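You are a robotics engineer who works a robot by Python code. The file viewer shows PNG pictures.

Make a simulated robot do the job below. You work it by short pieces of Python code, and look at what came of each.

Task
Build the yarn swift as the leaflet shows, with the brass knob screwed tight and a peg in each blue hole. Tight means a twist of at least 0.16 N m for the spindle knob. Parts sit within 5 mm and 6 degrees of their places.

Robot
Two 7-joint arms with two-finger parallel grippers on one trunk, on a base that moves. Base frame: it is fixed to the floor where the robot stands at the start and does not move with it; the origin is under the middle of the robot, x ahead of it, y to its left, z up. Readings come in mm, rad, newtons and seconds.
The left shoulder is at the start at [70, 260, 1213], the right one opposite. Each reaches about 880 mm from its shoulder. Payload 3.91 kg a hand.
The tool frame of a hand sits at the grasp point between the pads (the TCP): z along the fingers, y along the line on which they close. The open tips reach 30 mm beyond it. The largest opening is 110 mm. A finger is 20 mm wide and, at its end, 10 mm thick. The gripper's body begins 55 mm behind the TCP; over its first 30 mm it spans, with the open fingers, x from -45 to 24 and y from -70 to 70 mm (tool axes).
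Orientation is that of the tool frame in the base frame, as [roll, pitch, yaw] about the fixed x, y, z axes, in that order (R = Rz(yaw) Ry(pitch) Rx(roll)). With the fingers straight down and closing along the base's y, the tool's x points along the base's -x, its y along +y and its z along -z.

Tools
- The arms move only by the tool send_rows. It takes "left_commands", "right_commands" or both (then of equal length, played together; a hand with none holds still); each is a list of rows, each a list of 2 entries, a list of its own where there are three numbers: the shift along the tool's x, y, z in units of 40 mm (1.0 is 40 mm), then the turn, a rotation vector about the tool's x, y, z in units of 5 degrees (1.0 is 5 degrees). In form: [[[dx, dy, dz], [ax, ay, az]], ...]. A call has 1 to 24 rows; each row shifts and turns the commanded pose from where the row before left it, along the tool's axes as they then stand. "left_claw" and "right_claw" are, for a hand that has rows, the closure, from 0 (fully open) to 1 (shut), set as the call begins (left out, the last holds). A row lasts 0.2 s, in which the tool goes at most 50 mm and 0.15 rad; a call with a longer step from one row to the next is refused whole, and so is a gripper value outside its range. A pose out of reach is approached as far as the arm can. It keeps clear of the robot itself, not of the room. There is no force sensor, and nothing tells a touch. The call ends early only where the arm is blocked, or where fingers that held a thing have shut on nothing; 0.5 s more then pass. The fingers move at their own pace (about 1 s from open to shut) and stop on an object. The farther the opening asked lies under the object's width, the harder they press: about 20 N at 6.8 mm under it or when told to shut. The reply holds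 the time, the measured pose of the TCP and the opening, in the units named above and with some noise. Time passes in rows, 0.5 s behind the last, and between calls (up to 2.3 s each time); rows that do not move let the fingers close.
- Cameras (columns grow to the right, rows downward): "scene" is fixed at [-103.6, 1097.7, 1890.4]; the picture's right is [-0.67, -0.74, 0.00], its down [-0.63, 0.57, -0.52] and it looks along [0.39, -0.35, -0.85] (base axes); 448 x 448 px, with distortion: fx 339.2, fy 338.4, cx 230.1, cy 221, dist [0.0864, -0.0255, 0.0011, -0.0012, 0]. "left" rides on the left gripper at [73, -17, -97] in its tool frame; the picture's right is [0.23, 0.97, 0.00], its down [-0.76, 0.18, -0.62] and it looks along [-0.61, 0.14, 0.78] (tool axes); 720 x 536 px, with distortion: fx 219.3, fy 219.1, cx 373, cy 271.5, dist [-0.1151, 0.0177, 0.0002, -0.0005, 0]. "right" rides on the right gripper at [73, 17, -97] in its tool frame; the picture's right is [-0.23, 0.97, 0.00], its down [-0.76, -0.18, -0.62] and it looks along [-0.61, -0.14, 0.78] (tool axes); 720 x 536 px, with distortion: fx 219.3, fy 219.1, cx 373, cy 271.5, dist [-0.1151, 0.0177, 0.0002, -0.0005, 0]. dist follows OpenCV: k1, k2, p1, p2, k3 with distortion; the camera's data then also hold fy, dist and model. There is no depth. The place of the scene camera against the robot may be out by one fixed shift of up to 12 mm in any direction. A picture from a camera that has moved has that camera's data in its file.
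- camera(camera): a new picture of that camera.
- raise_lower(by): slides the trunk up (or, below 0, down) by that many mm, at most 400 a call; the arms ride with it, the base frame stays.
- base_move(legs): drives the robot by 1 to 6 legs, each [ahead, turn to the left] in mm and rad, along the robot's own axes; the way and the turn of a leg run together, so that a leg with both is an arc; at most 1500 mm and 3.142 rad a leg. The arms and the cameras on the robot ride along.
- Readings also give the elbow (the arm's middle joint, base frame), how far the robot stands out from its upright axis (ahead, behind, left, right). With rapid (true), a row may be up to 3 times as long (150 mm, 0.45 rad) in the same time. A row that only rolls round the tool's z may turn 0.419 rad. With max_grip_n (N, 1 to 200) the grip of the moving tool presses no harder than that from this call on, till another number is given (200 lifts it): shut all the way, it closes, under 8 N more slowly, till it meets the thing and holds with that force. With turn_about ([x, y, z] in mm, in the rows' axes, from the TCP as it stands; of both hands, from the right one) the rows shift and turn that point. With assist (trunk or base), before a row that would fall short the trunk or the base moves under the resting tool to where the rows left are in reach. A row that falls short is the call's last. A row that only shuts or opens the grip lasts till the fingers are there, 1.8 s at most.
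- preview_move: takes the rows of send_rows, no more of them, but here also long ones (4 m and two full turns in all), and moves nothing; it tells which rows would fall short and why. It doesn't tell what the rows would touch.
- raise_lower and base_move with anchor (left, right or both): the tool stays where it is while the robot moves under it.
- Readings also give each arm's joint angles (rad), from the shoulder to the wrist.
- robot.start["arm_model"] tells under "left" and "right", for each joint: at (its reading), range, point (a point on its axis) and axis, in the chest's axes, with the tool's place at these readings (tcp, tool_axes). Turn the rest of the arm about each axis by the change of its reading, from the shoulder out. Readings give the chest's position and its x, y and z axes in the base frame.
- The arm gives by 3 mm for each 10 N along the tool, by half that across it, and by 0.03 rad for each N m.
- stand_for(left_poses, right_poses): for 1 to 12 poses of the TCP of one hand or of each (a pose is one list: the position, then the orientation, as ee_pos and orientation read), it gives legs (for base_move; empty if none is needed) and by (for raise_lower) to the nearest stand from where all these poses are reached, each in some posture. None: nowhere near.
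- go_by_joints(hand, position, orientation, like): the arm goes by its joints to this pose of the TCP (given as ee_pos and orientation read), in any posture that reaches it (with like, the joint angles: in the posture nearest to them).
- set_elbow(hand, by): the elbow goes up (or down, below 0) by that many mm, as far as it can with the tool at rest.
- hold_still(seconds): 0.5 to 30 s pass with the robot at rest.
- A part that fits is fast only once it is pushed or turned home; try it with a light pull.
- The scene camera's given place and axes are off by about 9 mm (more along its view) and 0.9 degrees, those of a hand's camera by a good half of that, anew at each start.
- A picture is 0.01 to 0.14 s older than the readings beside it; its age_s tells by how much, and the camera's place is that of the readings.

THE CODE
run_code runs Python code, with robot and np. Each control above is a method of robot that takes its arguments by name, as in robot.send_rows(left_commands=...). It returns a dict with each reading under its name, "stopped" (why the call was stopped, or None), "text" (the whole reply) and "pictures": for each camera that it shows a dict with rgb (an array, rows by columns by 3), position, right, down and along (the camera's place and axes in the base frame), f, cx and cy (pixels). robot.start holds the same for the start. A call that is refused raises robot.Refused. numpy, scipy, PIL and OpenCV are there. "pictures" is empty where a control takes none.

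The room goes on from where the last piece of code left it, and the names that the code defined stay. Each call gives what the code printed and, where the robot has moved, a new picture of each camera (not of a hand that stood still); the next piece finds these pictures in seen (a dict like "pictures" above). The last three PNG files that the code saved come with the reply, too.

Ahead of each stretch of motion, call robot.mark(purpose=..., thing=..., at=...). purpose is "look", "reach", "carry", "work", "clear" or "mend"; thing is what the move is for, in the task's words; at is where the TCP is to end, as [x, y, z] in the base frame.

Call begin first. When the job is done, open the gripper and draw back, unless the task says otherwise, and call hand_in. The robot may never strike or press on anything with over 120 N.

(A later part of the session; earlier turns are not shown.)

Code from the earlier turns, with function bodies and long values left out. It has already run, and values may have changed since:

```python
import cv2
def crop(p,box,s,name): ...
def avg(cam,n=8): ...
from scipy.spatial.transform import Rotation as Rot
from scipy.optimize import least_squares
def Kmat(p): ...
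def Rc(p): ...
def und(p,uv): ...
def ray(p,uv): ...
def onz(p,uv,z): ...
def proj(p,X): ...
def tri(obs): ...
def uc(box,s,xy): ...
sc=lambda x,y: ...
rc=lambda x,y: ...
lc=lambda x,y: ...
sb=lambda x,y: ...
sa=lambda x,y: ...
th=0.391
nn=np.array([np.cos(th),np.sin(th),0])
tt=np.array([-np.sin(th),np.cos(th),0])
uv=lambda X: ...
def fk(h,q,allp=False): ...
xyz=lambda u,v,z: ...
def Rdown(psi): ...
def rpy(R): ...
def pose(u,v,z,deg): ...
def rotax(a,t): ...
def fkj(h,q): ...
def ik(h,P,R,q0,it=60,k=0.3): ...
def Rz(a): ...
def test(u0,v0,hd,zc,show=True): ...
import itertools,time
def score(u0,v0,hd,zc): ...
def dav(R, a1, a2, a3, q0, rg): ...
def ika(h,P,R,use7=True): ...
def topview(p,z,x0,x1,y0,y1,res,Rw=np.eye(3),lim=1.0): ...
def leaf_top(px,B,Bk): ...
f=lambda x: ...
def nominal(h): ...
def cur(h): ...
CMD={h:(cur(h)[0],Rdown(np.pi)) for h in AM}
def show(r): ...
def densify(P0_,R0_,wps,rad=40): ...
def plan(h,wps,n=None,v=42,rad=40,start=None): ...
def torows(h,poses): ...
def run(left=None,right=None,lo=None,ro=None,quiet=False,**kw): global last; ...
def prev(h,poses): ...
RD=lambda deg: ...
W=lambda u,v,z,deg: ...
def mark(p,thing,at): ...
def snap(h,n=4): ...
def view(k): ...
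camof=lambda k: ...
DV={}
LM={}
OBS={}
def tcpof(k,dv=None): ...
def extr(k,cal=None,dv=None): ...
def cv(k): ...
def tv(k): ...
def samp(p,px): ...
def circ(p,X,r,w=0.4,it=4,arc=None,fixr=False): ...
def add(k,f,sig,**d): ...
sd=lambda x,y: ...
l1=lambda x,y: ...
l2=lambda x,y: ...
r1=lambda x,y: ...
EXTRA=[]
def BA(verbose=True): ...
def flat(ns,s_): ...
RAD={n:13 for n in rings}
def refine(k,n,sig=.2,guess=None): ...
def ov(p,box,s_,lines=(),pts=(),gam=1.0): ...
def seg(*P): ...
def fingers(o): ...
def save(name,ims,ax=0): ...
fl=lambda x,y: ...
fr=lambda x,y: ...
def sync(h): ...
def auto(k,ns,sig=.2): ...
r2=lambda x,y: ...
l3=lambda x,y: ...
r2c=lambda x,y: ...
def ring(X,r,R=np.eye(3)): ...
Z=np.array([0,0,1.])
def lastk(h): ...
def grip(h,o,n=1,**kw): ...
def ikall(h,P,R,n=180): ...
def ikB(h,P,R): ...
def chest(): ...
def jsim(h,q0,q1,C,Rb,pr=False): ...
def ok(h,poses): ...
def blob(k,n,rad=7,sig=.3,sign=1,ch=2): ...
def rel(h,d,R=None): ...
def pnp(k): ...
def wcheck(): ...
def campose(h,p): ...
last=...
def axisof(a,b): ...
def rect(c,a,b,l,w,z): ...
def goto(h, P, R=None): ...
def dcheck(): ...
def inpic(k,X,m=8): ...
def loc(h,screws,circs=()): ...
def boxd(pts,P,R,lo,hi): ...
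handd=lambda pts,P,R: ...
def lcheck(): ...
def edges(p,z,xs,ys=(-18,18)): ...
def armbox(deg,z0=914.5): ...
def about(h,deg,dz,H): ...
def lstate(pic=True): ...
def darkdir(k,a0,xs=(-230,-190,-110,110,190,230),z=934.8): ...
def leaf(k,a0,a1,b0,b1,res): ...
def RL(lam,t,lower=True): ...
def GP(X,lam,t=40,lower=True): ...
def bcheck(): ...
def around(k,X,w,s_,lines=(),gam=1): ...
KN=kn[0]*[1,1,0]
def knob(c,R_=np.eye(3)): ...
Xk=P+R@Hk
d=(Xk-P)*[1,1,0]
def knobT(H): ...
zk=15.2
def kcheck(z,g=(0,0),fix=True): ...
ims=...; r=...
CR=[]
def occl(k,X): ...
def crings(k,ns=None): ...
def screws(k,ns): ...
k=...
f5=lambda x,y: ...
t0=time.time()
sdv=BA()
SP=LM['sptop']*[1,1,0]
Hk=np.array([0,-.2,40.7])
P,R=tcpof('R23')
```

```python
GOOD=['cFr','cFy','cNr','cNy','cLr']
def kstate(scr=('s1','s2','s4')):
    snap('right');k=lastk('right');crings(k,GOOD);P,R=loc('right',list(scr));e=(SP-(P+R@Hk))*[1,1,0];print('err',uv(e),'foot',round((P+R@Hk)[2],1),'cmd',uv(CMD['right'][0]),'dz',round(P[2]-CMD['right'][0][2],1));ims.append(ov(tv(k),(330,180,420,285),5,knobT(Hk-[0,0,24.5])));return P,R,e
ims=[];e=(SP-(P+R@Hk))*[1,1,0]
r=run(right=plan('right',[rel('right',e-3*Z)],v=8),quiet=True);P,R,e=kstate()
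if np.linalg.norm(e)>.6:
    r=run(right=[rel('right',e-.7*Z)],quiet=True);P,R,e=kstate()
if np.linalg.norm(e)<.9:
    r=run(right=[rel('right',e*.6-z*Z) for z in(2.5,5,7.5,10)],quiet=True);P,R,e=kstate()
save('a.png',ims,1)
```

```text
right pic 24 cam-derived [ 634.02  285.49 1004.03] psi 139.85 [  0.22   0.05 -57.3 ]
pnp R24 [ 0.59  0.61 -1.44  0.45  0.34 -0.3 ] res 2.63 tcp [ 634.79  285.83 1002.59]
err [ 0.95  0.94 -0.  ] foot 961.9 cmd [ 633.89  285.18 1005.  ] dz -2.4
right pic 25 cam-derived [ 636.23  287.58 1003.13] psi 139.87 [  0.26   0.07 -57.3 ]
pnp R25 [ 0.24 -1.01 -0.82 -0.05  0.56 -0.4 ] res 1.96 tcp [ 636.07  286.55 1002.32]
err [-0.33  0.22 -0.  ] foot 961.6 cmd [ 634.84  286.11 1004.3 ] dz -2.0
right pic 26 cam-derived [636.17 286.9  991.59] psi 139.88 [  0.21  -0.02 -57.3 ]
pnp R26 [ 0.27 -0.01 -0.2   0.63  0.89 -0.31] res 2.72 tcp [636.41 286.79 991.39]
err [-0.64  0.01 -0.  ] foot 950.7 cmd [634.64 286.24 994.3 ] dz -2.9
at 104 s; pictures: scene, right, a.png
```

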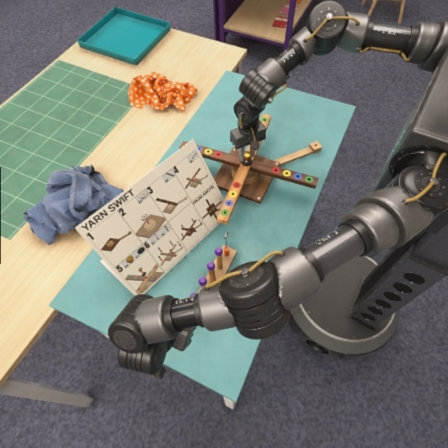

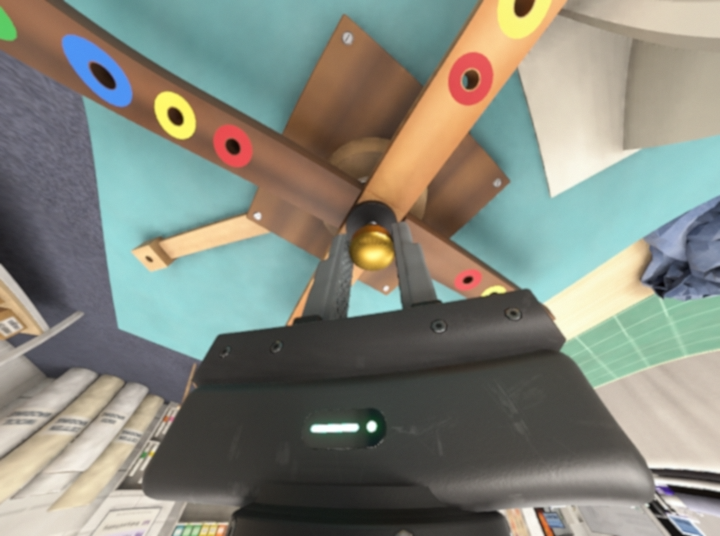

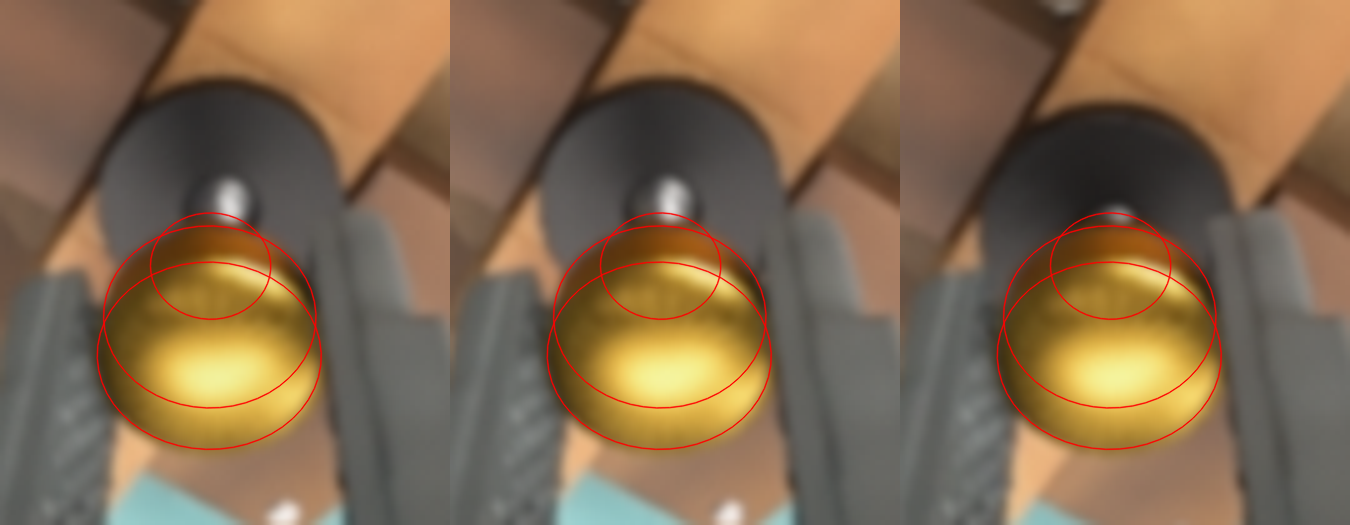

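```python
ims=[];mark('work','brass knob',SP+982*Z)
r=run(right=[rel('right',e*.6-z*Z) for z in(2.5,5)],quiet=True);P,R,e=kstate()
if P[2]-CMD['right'][0][2]<-1.6:
    r=run(right=[rel('right',e*.5-z*Z) for z in(1.5,3)],quiet=True);P,R,e=kstate()
show(r);save('a.png',ims,1)
```

```text
right pic 27 cam-derived [635.99 286.85 989.26] psi 139.86 [  0.2   -0.01 -57.3 ]
pnp R27 [-0.03  0.11 -0.53  0.29  0.49 -0.27] res 2.88 tcp [636.01 286.97 988.74]
err [-0.23 -0.16 -0.  ] foot 948.0 cmd [634.26 286.25 989.3 ] dz -0.6
t 104.8 stopped None
left uv [ 552.37  886.82 1019.3 ] psi 90.24 zax [  0.53 -36.82 -43.9 ] open 52.0 q [ 1.74  1.16 -2.43  0.85 -1.23  1.19 -0.25] cmd [ 556.4   884.85 1018.94]
right uv [636.63 287.79 989.5 ] psi 139.8 zax [  0.19  -0.04 -57.3 ] open 29.0 q [ 1.69 -0.23 -2.09  1.15 -1.11  0.32 -2.68] cmd [634.26 286.25 989.3 ]
at 105 s; pictures: scene, a.png
```

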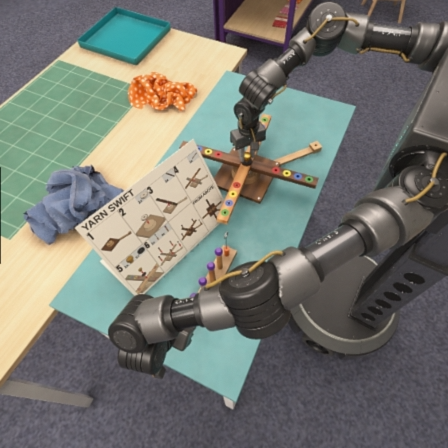

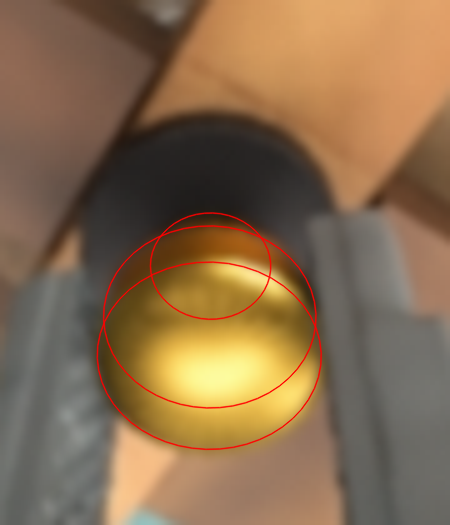

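```python
def roll(h,deg,step=20):
    n=int(np.ceil(abs(deg)/step));P_,R_=CMD[h];return [(P_,R_@Rz(np.radians(deg*(i+1)/n))) for i in range(n)]
def visscrews(k):
    out=[];o=extr(k)[0];P,R=tcpof(k)
    for n in('s1','s2','s3','s4'):
        X=LM[n]
        if not inpic(k,X,14) or occl(k,X+0):continue
        Lp_=np.linspace(X,o,200);m=(Lp_[:,2]>912)&(Lp_[:,2]<938);Y=(Lp_[m]-SP)@RD(CANG)
        T=(Lp_-P)@R
        if (np.abs(Y[:,:2]).min()<25) or ((np.abs(T[:,0])<17)&(np.abs(T[:,1])<view(k)['open']/2+22)&(T[:,2]<35)).any():continue
        out.append(n)
    return out
CANG=5
def lag(h):
    k=lastk(h);c=CMD[h][1];f=lambda R_:Rot.from_matrix(R_.T@c).as_rotvec()[2]*1000
    print('lag mrad: reading %.1f cam %.1f pnp %.1f'%(f(cur(h)[1]),f(campose(h,view(k))[1]),f(tcpof(k)[1])),'j7',last[h+'_joint angles'][6],'open',last[h+'_opening'],'ee z',cur(h)[0][2])
def kstate():
    snap('right');k=lastk('right');sc_=visscrews(k);g=crings(k,GOOD);P,R=loc('right',sc_);e=(SP-(P+R@Hk))*[1,1,0];print(sc_,g,'err',uv(e),'foot',round((P+R@Hk)[2],1),'cmd',uv(CMD['right'][0]),'dz',round(P[2]-CMD['right'][0][2],1));lag('right');ims.append(ov(tv(k),(330,180,420,285),5,knobT(Hk-[0,0,24.5])));return P,R,e
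lag('right');ims=[]
r=run(right=roll('right',100),quiet=True);P,R,e=kstate();save('a.png',ims,1)
```

```text
lag mrad: reading -3.5 cam -2.4 pnp -2.6 j7 -2.684 open 29.0 ee z 989.5
right pic 28 cam-derived [635.06 286.6  989.83] psi 40.02 [  0.12  -0.28 -57.3 ]
pnp R28 [ 0.95  0.99 -0.91  0.22 -0.26  0.56] res 1.47 tcp [636.32 287.16 988.91]
['s2', 's3', 's4'] ['cFr', 'cLr'] err [-0.52 -0.45 -0.  ] foot 948.2 cmd [634.26 286.25 989.3 ] dz -0.4
lag mrad: reading -3.1 cam 0.3 pnp 0.8 j7 -1.047 open 29.0 ee z 989.2
at 106 s; pictures: scene, right, a.png
```

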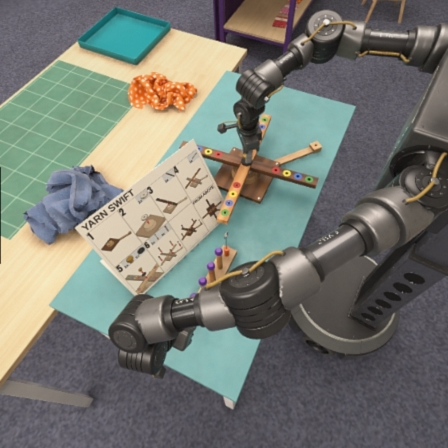

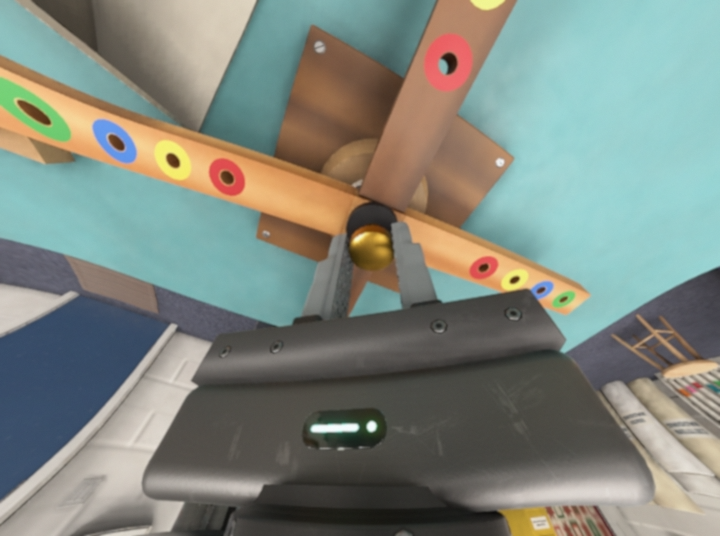

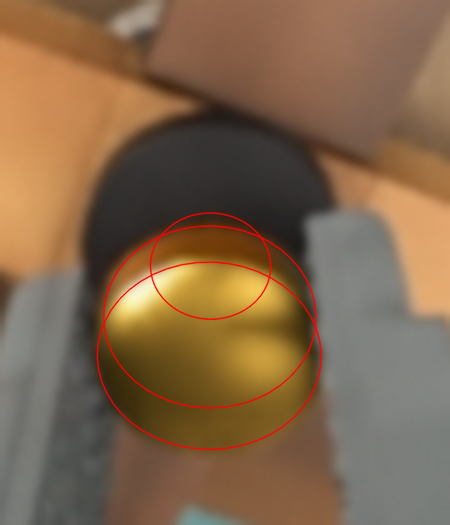

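```python
ims=[]
def screw(deg,dz,e=np.zeros(3),step=20):
    p0=rel('right',e-dz*Z);n=int(np.ceil(abs(deg)/step))
    return run(right=([p0] if dz or np.any(e) else [])+[(p0[0],p0[1]@Rz(np.radians(deg*(i+1)/n))) for i in range(n)],quiet=True)
r=screw(110,1.5,e*.5);P,R,e=kstate()
if not r['stopped'] and Rot.from_matrix(R.T@CMD['right'][1]).as_rotvec()[2]<.007:
    r=screw(110,.5);P,R,e=kstate()
print(r['text']);save('a.png',ims,1)
```

```text
right pic 29 cam-derived [636.35 286.83 988.53] psi -69.86 [  0.47  -0.31 -57.3 ]
pnp R29 [-0.14 -0.   -0.5  -4.67 -0.64 -2.93] res 3.37 tcp [636.22 286.88 988.03]
['s1', 's3', 's4'] ['cFr', 'cFy', 'cNr', 'cNy'] err [-0.92  0.12 -0.  ] foot 947.3 cmd [634.   286.02 987.8 ] dz 0.2
lag mrad: reading 0.8 cam 2.5 pnp -0.4 j7 0.894 open 29.0 ee z 988.2
right pic 30 cam-derived [636.86 288.51 987.32] psi -180.44 [  0.08  -0.4  -57.3 ]
pnp R30 [-0.04 -1.54 -0.08 -1.06 -0.29 -0.75] res 2.6 tcp [636.24 287.1  987.24]
['s1', 's2', 's4'] ['cNr', 'cLr'] err [-0.52  0.1  -0.  ] foot 946.5 cmd [634.   286.02 987.3 ] dz -0.1
lag mrad: reading -9.4 cam -7.7 pnp -8.5 j7 2.759 open 29.0 ee z 987.8
time_s: 110.3
left_ee_pos: [172.5, 1031.4, 1019.3]
left_orientation: [3.135, 0.698, 1.966]
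left_opening: 52.0
left_joint angles: [1.724, 1.159, -2.416, 0.834, -1.232, 1.187, -0.262]
left_elbow: [23.4, 948.3, 1319.3]
right_ee_pos: [478.8, 507.7, 987.8]
right_orientation: [-3.134, 0.002, -2.76]
right_opening: 29.0
right_joint angles: [1.578, -0.206, -1.869, 1.047, -1.318, 0.148, 2.759]
right_elbow: [423.4, 281.8, 1309.2]
right joints allow a turn about the tool's z of: [0.349, -6.283]
trunk travel left (down, up): [-823.0, 117.0]
robot x, y, heading: [-31.6, 301.4, 0.298]
stands out: [597.0, 284.0, 818.0, 327.0]
chest position: [-34.9, 304.5, 1315.2]
chest axes: [[0.9558, 0.2941, 0.0004], [-0.2941, 0.9558, -0.0002], [-0.0005, 0.0001, 1.0]]
at 110 s; pictures: scene, right, a.png
```

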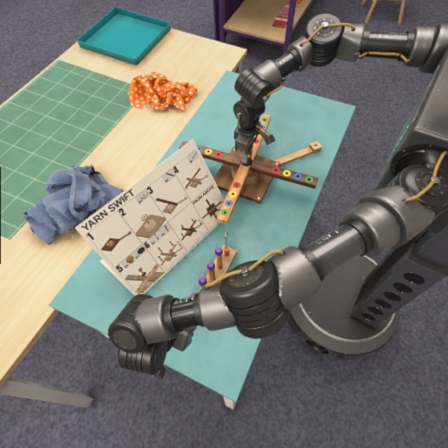

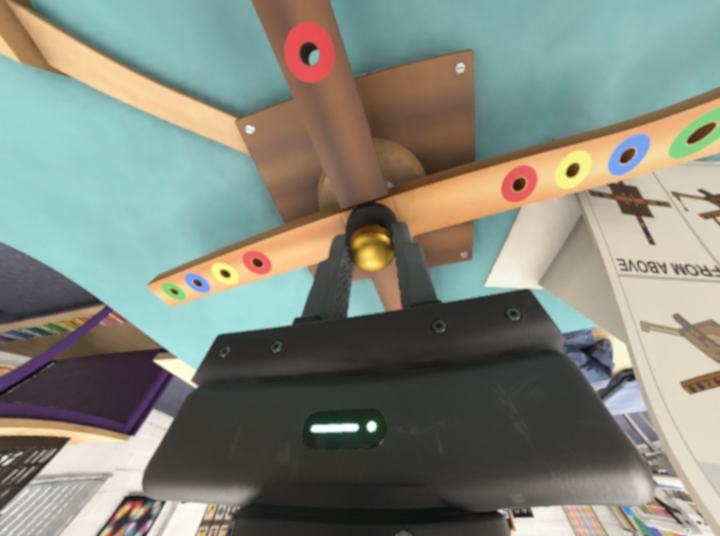

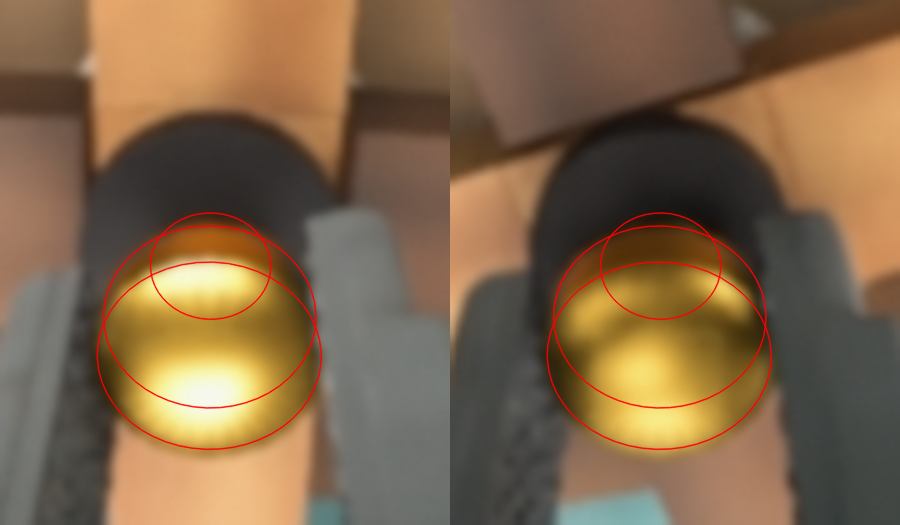

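```python
def regrip(back=325):
    run(right=[rel('right',1.5*Z)],ro=43,quiet=True)
    assert last['right_opening']>38,last['right_opening']
    run(right=roll('right',-back,23.5),quiet=True);print('back: j7',last['right_joint angles'][6],last['stopped'],uv(cur('right')[0]))
ims=[];regrip();P,R,e=kstate()
if np.linalg.norm(e)>.9: run(right=[rel('right',e)],quiet=True)
r=grip('right',0,quiet=True);P,R,e=kstate()
r=screw(160,2.3,e*.5);P,R,e=kstate()
save('a.png',ims,1)
```

```text
back: j7 -2.651 None [634.99 286.96 986.8 ]
right pic 31 cam-derived [635.3  286.35 986.63] psi 144.64 [  0.49  -0.21 -57.3 ]
pnp R31 [-0.26 -0.2  -0.88  0.12  1.36 -0.23] res 2.55 tcp [634.99 286.26 985.75]
['s1', 's2', 's4'] ['cNr', 'cNy', 'cLr'] err [ 0.6   0.69 -0.  ] foot 945.0 cmd [634.   286.02 988.8 ] dz -3.1
lag mrad: reading -6.7 cam -6.3 pnp -6.5 j7 -2.651 open 43.1 ee z 986.8
right pic 32 cam-derived [634.38 288.05 984.53] psi 144.72 [  0.16   0.01 -57.3 ]
pnp R32 [ 0.75 -0.21  0.57 -0.16  0.9   0.45] res 2.4 tcp [634.99 287.57 985.1 ]
['s1', 's2', 's4'] ['cNr', 'cNy', 'cLr'] err [ 0.81 -0.76 -0.  ] foot 944.4 cmd [634.6  286.71 988.8 ] dz -3.7
lag mrad: reading -4.7 cam -4.9 pnp -4.4 j7 -2.656 open 28.9 ee z 984.5
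right pic 33 cam-derived [637.48 286.62 986.16] psi -15.35 [  0.05  -0.13 -57.3 ]
pnp R33 [ 0.22 -0.41 -0.53 -1.33 -0.7   2.93] res 2.6 tcp [637.52 286.16 985.63]
['s1', 's3', 's4'] ['cFr', 'cLr'] err [-1.84  0.46 -0.  ] foot 944.9 cmd [635.01 286.33 986.5 ] dz -0.9
lag mrad: reading -6.2 cam -6.1 pnp -3.1 j7 -0.077 open 28.9 ee z 985.6
at 119 s; pictures: scene, right, a.png
```

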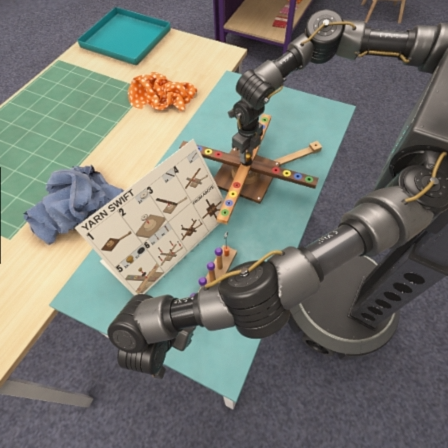

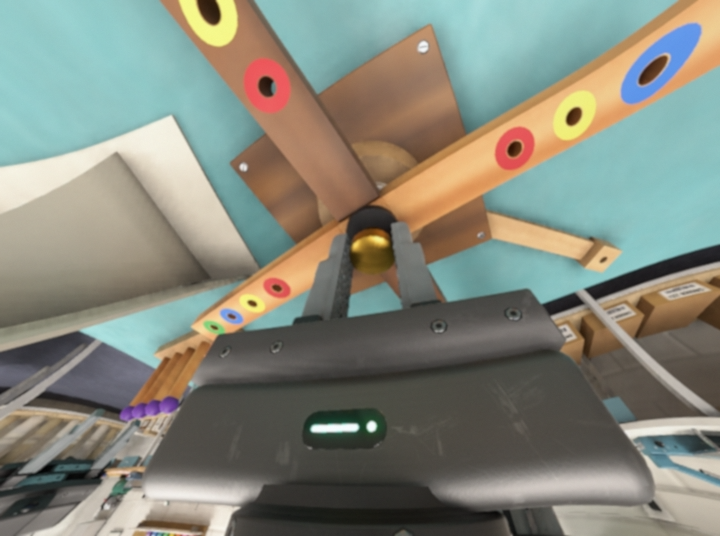

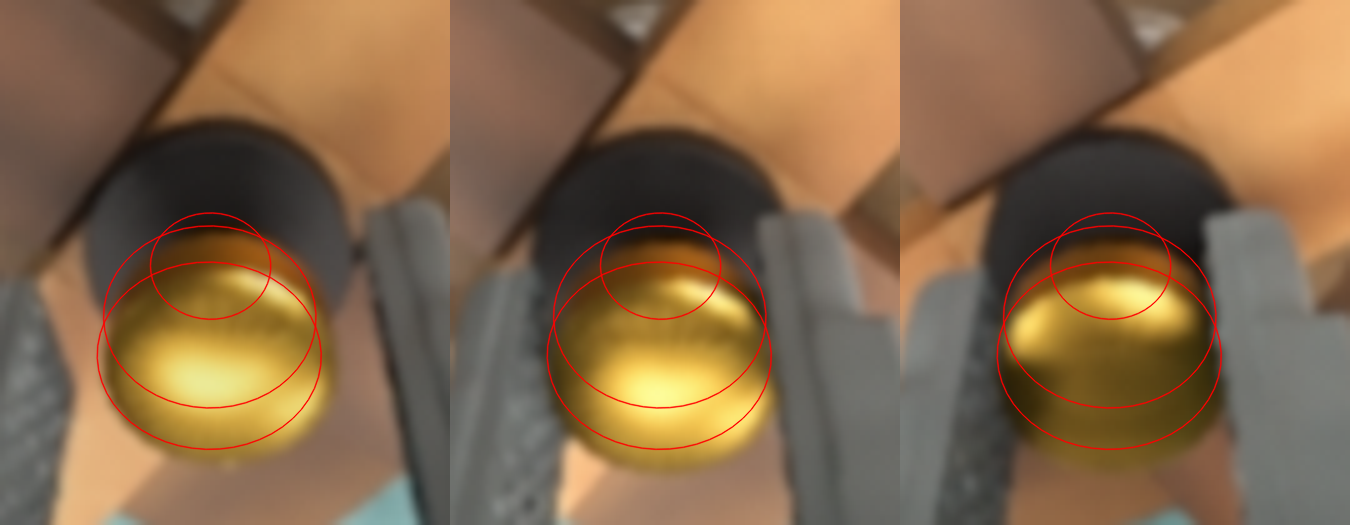

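```python
def kheight(k):
    p=cv(k);o=p['position'];b=(SP-o)*[1,1,0];a0=np.arctan2(b[1],b[0]);zs=np.linspace(960,980,81);out=[]
    for a in a0+np.radians(np.linspace(-35,35,15)):
        X=SP+14.9*np.array([np.cos(a),np.sin(a),0])+zs[:,None]*Z;g=np.linalg.norm(np.diff(samp(p,proj(p,X)),axis=0),axis=1);g=np.maximum(g-.6*g.max(),0);out.append((g*(zs[1:]+zs[:-1])/2).sum()/g.sum())
    return round(float(np.median(out)),2),round(float(np.std(out)),2)
def kview(k,zt=972.5):
    p=cv(k);o=p['position'];b=(SP-o)*[1,1,0];b/=np.linalg.norm(b);s_=np.cross(b,Z)
    A,B=np.meshgrid(np.arange(-22,22,.15),np.arange(22,-40,-.15));X=SP+zt*Z+A[...,None]*s_+B[...,None]*b;m=proj(p,X.reshape(-1,3)).reshape(*A.shape,2).astype(np.float32)
    im=(255*(np.clip(cv2.remap(p['rgb'].astype(np.float32),m[...,0],m[...,1],cv2.INTER_CUBIC),0,255)/255)**.7).astype(np.uint8);cv2.circle(im,(147,147),99,(255,0,0),1);cv2.putText(im,k,(5,20),0,.6,(0,0,255));return im
ks=['R%d'%i for i in range(26,34)]
for k in ks:print(k,kheight(k),round(tcpof(k)[0][2],2))
save('a.png',[np.hstack([kview(k) for k in ks[:4]]),np.hstack([kview(k) for k in ks[4:]])])
```

```text
R26 (972.3, 3.16) 991.39
R27 (967.17, 3.24) 988.74
R28 (971.93, 3.5) 988.91
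R29 (971.21, 0.78) 988.03
R30 (970.87, 0.87) 987.24
R31 (966.49, 3.38) 985.75
R32 (969.03, 2.32) 985.1
R33 (971.22, 3.52) 985.63
at 119 s; pictures: a.png
```

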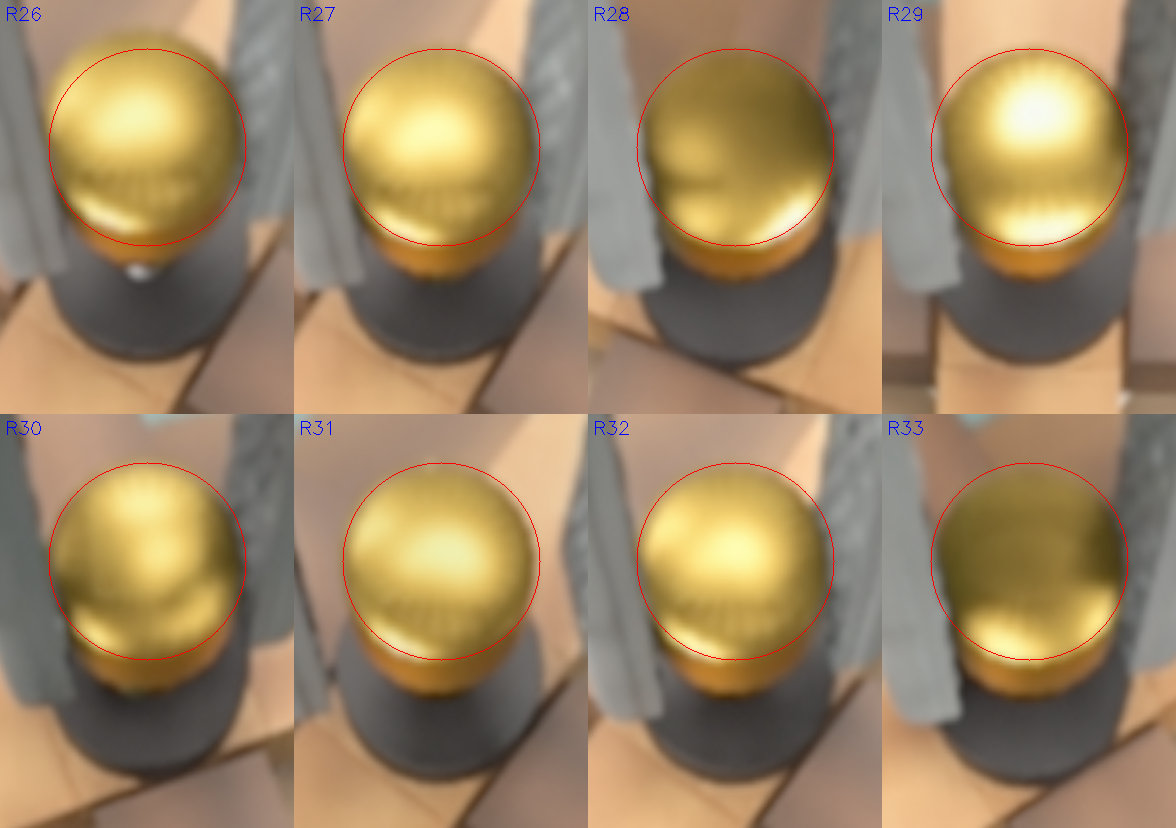

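```python
def kedge(k):
    im=kview(k).astype(float)[:,135:160].mean(1);g=-np.diff(im[262:330,0]-im[262:330,2]);g=np.maximum(g-.5*g.max(),0);return round(float((g*np.arange(262.5,329)).sum()/g.sum()*.15/.6),2)
print([(k,kedge(k)) for k in ks])
Hk=np.array([-1.2,-.2,38.5]);ims=[]
r=screw(165,.5);P,R,e=kstate();print(kedge(lastk('right')))
def regrip(back=325,shift=np.zeros(3)):
    run(right=[rel('right',3*Z+shift)],ro=43,quiet=True)
    assert last['right_opening']>38,last['right_opening']
    run(right=roll('right',-back,23.5),quiet=True);print('back: j7',last['right_joint angles'][6],last['stopped'],uv(cur('right')[0]))
if not r['stopped'] and Rot.from_matrix(R.T@CMD['right'][1]).as_rotvec()[2]<.002:
    Hk=np.array([0,-.2,39.5]);regrip(shift=xyz(-.1,0,0));P,R,e=kstate();print(kedge(lastk('right')))
save('a.png',[kview(k) for k in('R27','R31','R34',lastk('right'))],1)
```

```text
[('R26', 66.21), ('R27', 69.3), ('R28', 69.98), ('R29', 69.63), ('R30', 69.47), ('R31', 70.73), ('R32', 70.75), ('R33', 71.21)]
right pic 34 cam-derived [632.9  286.37 984.85] psi -180.13 [  0.11  -0.34 -57.3 ]
pnp R34 [ 1.67  1.23 -0.69 -0.16 -0.45  0.29] res 2.31 tcp [634.91 286.88 984.16]
['s1', 's2', 's4'] ['cNr', 'cLr'] err [-0.43  0.23 -0.  ] foot 945.7 cmd [635.01 286.33 986.  ] dz -1.8
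lag mrad: reading -2.4 cam -2.4 pnp -2.1 j7 2.77 open 28.9 ee z 984.9
71.37
back: j7 -2.686 None [634.26 286.5  986.7 ]
right pic 35 cam-derived [635.51 287.92 986.31] psi 145.18 [  0.25   0.01 -57.3 ]
pnp R35 [ 0.73 -1.08 -0.01  0.34  0.55  0.12] res 2.75 tcp [635.78 286.64 986.29]
['s1', 's2', 's4'] ['cNr', 'cNy', 'cLr'] err [-0.05  0.16 -0.  ] foot 946.8 cmd [634.91 286.33 989.  ] dz -2.7
lag mrad: reading 6.3 cam 3.2 pnp 3.3 j7 -2.686 open 42.8 ee z 986.7
70.98
at 127 s; pictures: scene, right, a.png
```

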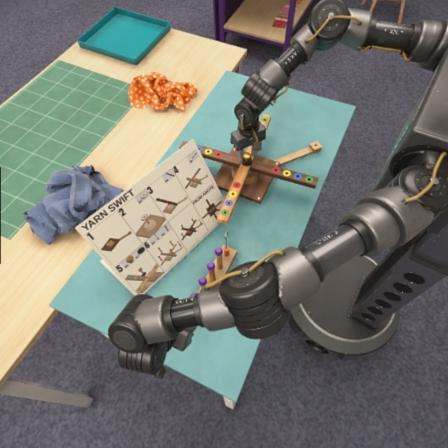

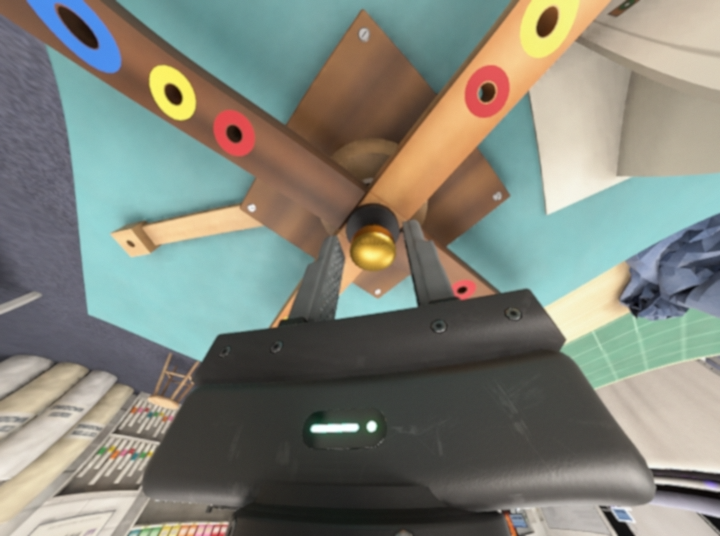

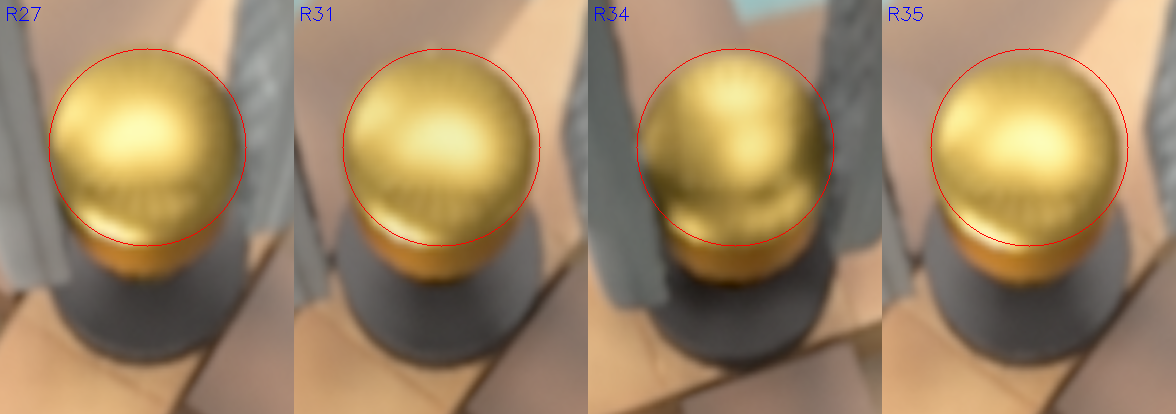

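```python
def stroke(deg,dz=0,e=np.zeros(3)):
    p0=rel('right',e-dz*Z);tail=[12,6,3];n=int(np.ceil((deg-sum(tail))/23));a=np.cumsum([(deg-sum(tail))/n]*n+tail)
    return run(right=([p0] if dz or np.any(e) else [])+[(p0[0],p0[1]@Rz(np.radians(x))) for x in a],quiet=True)
def lagv():
    k=lastk('right');c=CMD['right'][1];f=lambda R_:Rot.from_matrix(R_.T@c).as_rotvec()[2]*1000
    return np.array([f(cur('right')[1]),f(campose('right',view(k))[1]),f(tcpof(k)[1])])
import io,contextlib
def kq():
    with contextlib.redirect_stdout(io.StringIO()): P,R,e=kstate()
    k=lastk('right');print(k,'psi %.0f'%np.degrees(np.arctan2(R[1,0],R[0,0])-th),'z %.1f dz %.1f'%(P[2],P[2]-CMD['right'][0][2]),'err',uv(e)[:2],'lag',lagv(),'edge',kedge(k),'open',last['right_opening'],'dv',DV[k][3:],last['stopped']);return P,R,e
r=grip('right',0,quiet=True,max_grip_n=12);P,R,e=kq()
r=stroke(162,1.2);P,R,e=kq()
if not r['stopped'] and lagv().mean()<8:
    r=stroke(163);P,R,e=kq()
```

```text
R36 psi 145 z 986.9 dz -2.1 err [-0.44  0.09] lag [-7.72 -6.96 -5.98] edge 71.17 open 29.3 dv [0.24 0.93 0.98] None
R37 psi -17 z 987.1 dz -0.7 err [-0.43  0.19] lag [-3.31 -2.1  -3.46] edge 71.39 open 29.3 dv [-2.02 -0.13 -1.37] None
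R38 psi -180 z 985.7 dz -2.1 err [-0.47  0.09] lag [0.59 1.55 0.31] edge 71.08 open 29.2 dv [-0.69  0.36 -1.24] None
at 133 s; pictures: scene, right
```

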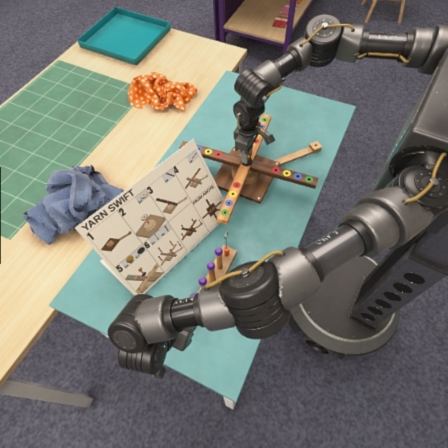

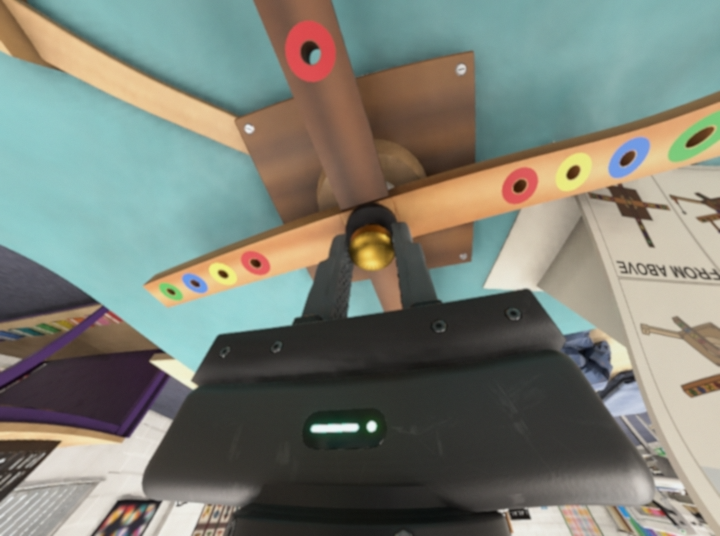

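```python
def prof_(k): return kview(k).astype(float)[:,120:175]
def shift(a,b,y0,y1):
    A=np.diff(prof_(a),axis=0);B=np.diff(prof_(b),axis=0);ss=np.arange(-25,26);c=np.array([(A[y0:y1]*B[y0+s_:y1+s_]).sum()/np.sqrt((B[y0+s_:y1+s_]**2).sum()) for s_ in ss]);i=c[1:-1].argmax()+1
    return ss[i]+.5*(c[i-1]-c[i+1])/(c[i-1]-2*c[i]+c[i+1])
def cmpk(a,b): print(a,b,'far %.2f near %.2f washer %.2f (mm of height)'%(shift(a,b,30,75)*.15/.8,shift(a,b,262,305)*.15/.52,shift(a,b,340,385)*.15/.4))
for a,b in[('R30','R34'),('R34','R38'),('R27','R32'),('R32','R36'),('R31','R35'),('R33','R37'),('R26','R27')]:cmpk(a,b)
save('a.png',[np.hstack([kview(k) for k in('R30','R34','R38','R33','R37')]),np.hstack([ov(cv(k),(335,195,410,280),4,gam=.6) for k in('R30','R34','R38','R33','R37')])])
```

```text
R30 R34 far -0.00 near 1.53 washer 1.66 (mm of height)
R34 R38 far 0.00 near 0.53 washer -1.49 (mm of height)
R27 R32 far -0.00 near 0.83 washer 1.80 (mm of height)
R32 R36 far 0.00 near 0.47 washer -1.09 (mm of height)
R31 R35 far 0.00 near 0.55 washer -0.89 (mm of height)
R33 R37 far 0.00 near 0.60 washer -1.09 (mm of height)
R26 R27 far 0.00 near -0.73 washer 0.68 (mm of height)
at 133 s; pictures: a.png
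```

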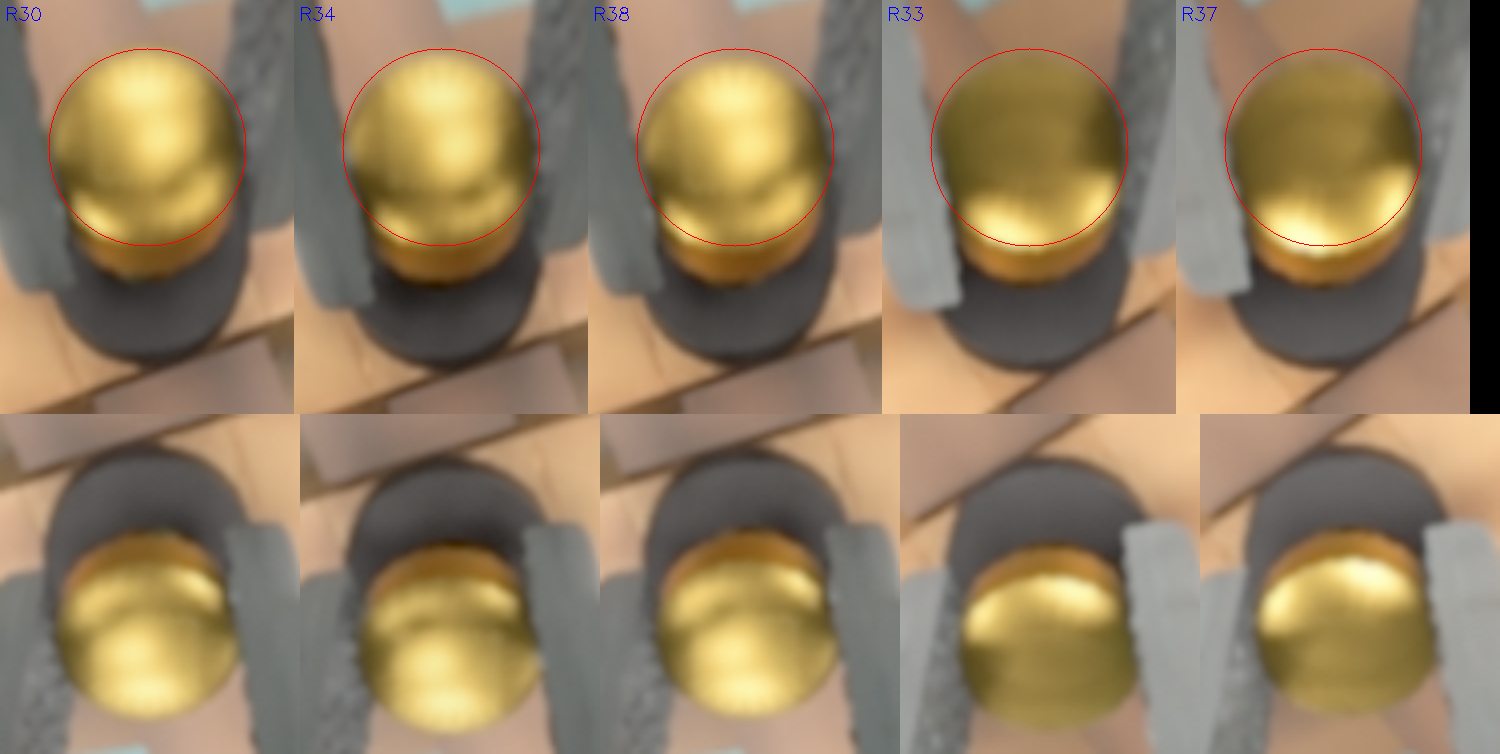

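```python
def kview(k,zt=972.5,draw=True):
    p=cv(k);o=p['position'];b=(SP-o)*[1,1,0];b/=np.linalg.norm(b);s_=np.cross(b,Z)
    A,B=np.meshgrid(np.arange(-22,22,.15),np.arange(22,-40,-.15));X=SP+zt*Z+A[...,None]*s_+B[...,None]*b;m=proj(p,X.reshape(-1,3)).reshape(*A.shape,2).astype(np.float32)
    im=(255*(np.clip(cv2.remap(p['rgb'].astype(np.float32),m[...,0],m[...,1],cv2.INTER_CUBIC),0,255)/255)**.7).astype(np.uint8)
    if draw:cv2.circle(im,(147,147),99,(255,0,0),1);cv2.putText(im,k,(5,20),0,.6,(0,0,255))
    return im
def prof_(k): return kview(k,draw=False).astype(float)[:,120:175]
def cmpk(a,b): print(a,b,'far %.2f near %.2f (mm sunk)'%(shift(a,b,32,88)*.15/.8,shift(a,b,268,310)*.15/.52))
for a,b in[('R30','R34'),('R34','R38'),('R27','R32'),('R32','R36'),('R31','R35'),('R33','R37')]:cmpk(a,b)
prevk=['R36','R37','R38']
def turn():
    global prevk
    regrip(shift=-2.6*Z);P,R,e=kq()
    if np.linalg.norm(e)>1.2: run(right=[rel('right',e*.7)],quiet=True)
    grip('right',0,quiet=True);P,R,e=kq();nk=[lastk('right')];cmpk(prevk[0],nk[-1])
    r=stroke(162,1.2);kq();nk.append(lastk('right'));cmpk(prevk[1],nk[-1])
    if r['stopped'] or lagv().mean()>5:return False
    r=stroke(163);kq();nk.append(lastk('right'));cmpk(prevk[2],nk[-1]);prevk=nk
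    return not(r['stopped'] or lagv().mean()>6)
if turn():turn()
```

```text
R30 R34 far 0.41 near 1.55 (mm sunk)
R34 R38 far 1.10 near 0.53 (mm sunk)
R27 R32 far 0.73 near 0.81 (mm sunk)
R32 R36 far 0.67 near 0.47 (mm sunk)
R31 R35 far 0.44 near 0.55 (mm sunk)
R33 R37 far 1.02 near 0.59 (mm sunk)
back: j7 -2.651 None [635.52 286.95 987.  ]
R39 psi 145 z 986.3 dz -1.9 err [-0.    0.13] lag [3.27 1.86 2.98] edge 71.83 open 43.0 dv [0.2  0.56 1.12] None
R40 psi 145 z 986.1 dz -2.1 err [-0.02 -0.27] lag [-2.73 -1.79 -2.41] edge 71.62 open 29.4 dv [-0.2   0.74 -0.62] None
R36 R40 far 0.53 near 0.72 (mm sunk)
R41 psi -17 z 986.4 dz -0.6 err [-0.96  0.28] lag [-2.3  -3.57 -3.49] edge 71.94 open 29.4 dv [-1.76 -0.24  0.07] None
R37 R41 far 1.24 near 0.40 (mm sunk)
R42 psi -180 z 984.9 dz -2.1 err [-0.03  0.24] lag [-7.4  -7.62 -6.57] edge 71.88 open 29.4 dv [-0.89  0.04  1.06] None
R38 R42 far 1.30 near 0.57 (mm sunk)
back: j7 -2.662 None [635.32 288.55 985.9 ]
R43 psi 145 z 985.3 dz -2.1 err [-0.32 -0.97] lag [ 1.28  0.6  -1.7 ] edge 72.65 open 43.4 dv [-0.2   0.29 -2.3 ] None
R44 psi 145 z 984.9 dz -2.5 err [ 0.17 -0.4 ] lag [-6.73 -5.65 -6.19] edge 72.67 open 28.7 dv [ 0.09 -0.43 -0.53] None
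R40 R44 far 0.59 near 1.35 (mm sunk)
R45 psi -17 z 985.4 dz -0.8 err [-0.46  0.21] lag [-1.3   0.6  -0.26] edge 73.0 open 29.1 dv [-2.57  0.23 -0.87] None
R41 R45 far 0.55 near 1.47 (mm sunk)
R46 psi -180 z 984.2 dz -2.0 err [-0.91  0.14] lag [-3.41 -4.53 -4.35] edge 71.98 open 29.1 dv [-0.36 -0.69  0.18] None
R42 R46 far 0.61 near 0.16 (mm sunk)
at 156 s; pictures: scene
```

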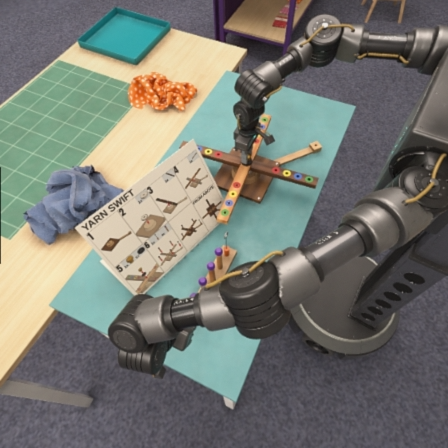

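```python
t_=turn();print(t_);cmpk('R27',prevk[0]);cmpk('R30',prevk[2])
save('a.png',[kview(k) for k in('R30','R38','R42','R46',lastk('right'))],1)
```

```text
back: j7 -2.681 None [637.48 287.76 985.6 ]
R47 psi 145 z 984.5 dz -2.1 err [-0.91 -0.03] lag [-2.72 -2.91 -3.33] edge 72.94 open 42.8 dv [ 0.58  0.16 -0.42] None
R48 psi 144 z 983.8 dz -2.8 err [-0.23 -0.05] lag [ -7.72 -10.23  -9.39] edge 73.26 open 29.5 dv [0.7  0.25 0.85] None
R44 R48 far 0.45 near 0.22 (mm sunk)
R49 psi -17 z 983.4 dz -2.0 err [-0.74  0.32] lag [-1.3  -3.01 -1.84] edge 73.07 open 29.7 dv [-1.77 -0.1   1.16] None
R45 R49 far 0.20 near -0.02 (mm sunk)
R50 psi -180 z 982.8 dz -2.6 err [-0.14  0.17] lag [-4.4  -6.62 -3.74] edge 72.55 open 29.3 dv [ 0.24 -0.67  2.88] None
R46 R50 far 0.24 near 0.59 (mm sunk)
True
R27 R48 far 3.70 near 3.56 (mm sunk)
R30 R50 far 2.76 near 2.66 (mm sunk)
at 166 s; pictures: scene, a.png
```

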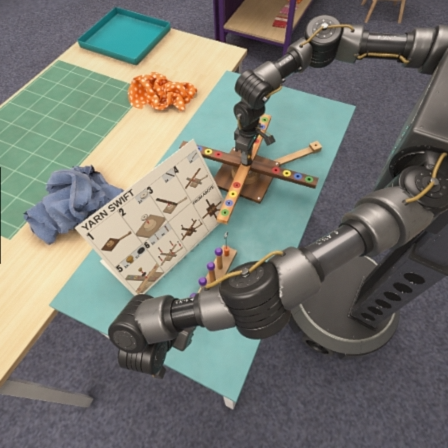

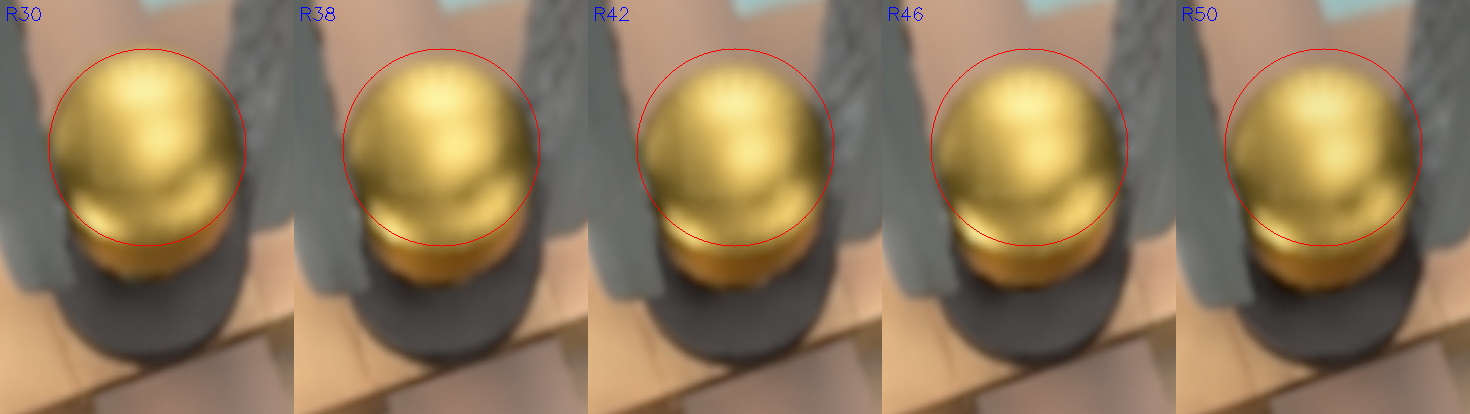

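```python
def relpose(a,b):
    # small motion of the hand between two pictures, from tracked image features of the room
    A=cv2.cvtColor(view(a)['rgb'].astype(np.uint8),cv2.COLOR_RGB2GRAY);B=cv2.cvtColor(view(b)['rgb'].astype(np.uint8),cv2.COLOR_RGB2GRAY);p=cv(a)
    m=np.zeros_like(A);m[8:290]=255;m[190:290,280:470]=0;m[290:500,:130]=255;m[:,:8]=0;m[:,-8:]=0
    f0=cv2.goodFeaturesToTrack(A,300,.01,6,mask=m);f1,st,_=cv2.calcOpticalFlowPyrLK(A,B,f0,None,winSize=(15,15));g=st.ravel()==1
    x0=np.c_[und(p,f0[g]),np.ones(g.sum())]@Rc(p).T;x0/=np.linalg.norm(x0,axis=1)[:,None];o=p['position']
    t=(900-o[2])/np.minimum(x0[:,2],-1e-3);X=o+x0*t[:,None];U=X@np.array([nn,tt]).T;off=(U[:,0]<380)|(U[:,0]>1500)|(U[:,1]<-200)|(U[:,1]>1000)
    t[off]=np.minimum(-o[2]/np.minimum(x0[off,2],-1e-3),2000);X=x0*t[:,None]
    f=lambda d:(proj(p,o+(X-d[:3])@Rot.from_rotvec(d[3:]/1000).as_matrix())-f1[g].reshape(-1,2)).ravel()
    r=least_squares(f,np.zeros(6),loss='cauchy',f_scale=.1);print(a,b,'shift',uv(r.x[:3]),'clockwise mrad %.2f'%-r.x[5],'n',g.sum(),'res',np.median(np.abs(r.fun)).round(3));return -r.x[5]
a=lastk('right');print(last['right_joint angles']);grip('right',43,quiet=True);kq();print(last['right_joint angles']);relpose(a,lastk('right'))
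run(right=roll('right',-160,23.5),quiet=True);P,R,e=kq()
if np.linalg.norm(e)>1.2: run(right=[rel('right',e*.7)],quiet=True)
grip('right',0,quiet=True,max_grip_n=200);kq();k0=lastk('right')
for i in range(3):
    run(right=roll('right',24,6),quiet=True);kq();print(last['right_joint angles'])
    if last['stopped'] or lagv().mean()>8:break
```

```text
[1.574, -0.206, -1.864, 1.047, -1.321, 0.145, 2.752]
R51 psi -180 z 982.6 dz -2.8 err [-0.5  -0.23] lag [-4.4  -5.02 -5.59] edge 72.59 open 43.1 dv [-0.96 -0.17 -0.56] None
[1.574, -0.208, -1.866, 1.044, -1.321, 0.147, 2.752]
R50 R51 shift [ 0.64  0.8  -0.08] clockwise mrad 2.66 n 181 res 0.203
R52 psi -20 z 984.2 dz -1.2 err [-0.39  0.02] lag [-3.94 -5.66 -5.47] edge 72.97 open 43.1 dv [-1.51 -0.34  0.19] None
R53 psi -20 z 984.2 dz -1.2 err [-0.34  0.17] lag [-5.94 -7.05 -6.79] edge 73.12 open 29.2 dv [-1.92 -0.52  0.27] None
R54 psi -44 z 984.4 dz -1.0 err [ 0.38 -0.03] lag [-1.06 -3.26  1.37] edge 72.76 open 29.2 dv [-0.97 -0.54  4.63] None
[1.656, -0.23, -2.061, 1.112, -1.147, 0.293, 0.492]
R55 psi -68 z 983.3 dz -2.1 err [-0.27 -0.87] lag [-4.18 -4.08 -3.72] edge 72.16 open 29.0 dv [-3.11 -1.51  0.36] None
[1.614, -0.216, -1.967, 1.08, -1.232, 0.22, 0.855]
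R56 psi -92 z 983.3 dz -2.1 err [-0.91 -0.86] lag [-6.28 -6.27 -4.31] edge 71.64 open 29.0 dv [-2.85 -2.34  1.95] None
[1.604, -0.209, -1.932, 1.08, -1.26, 0.19, 1.264]
at 173 s; pictures: scene, right
```

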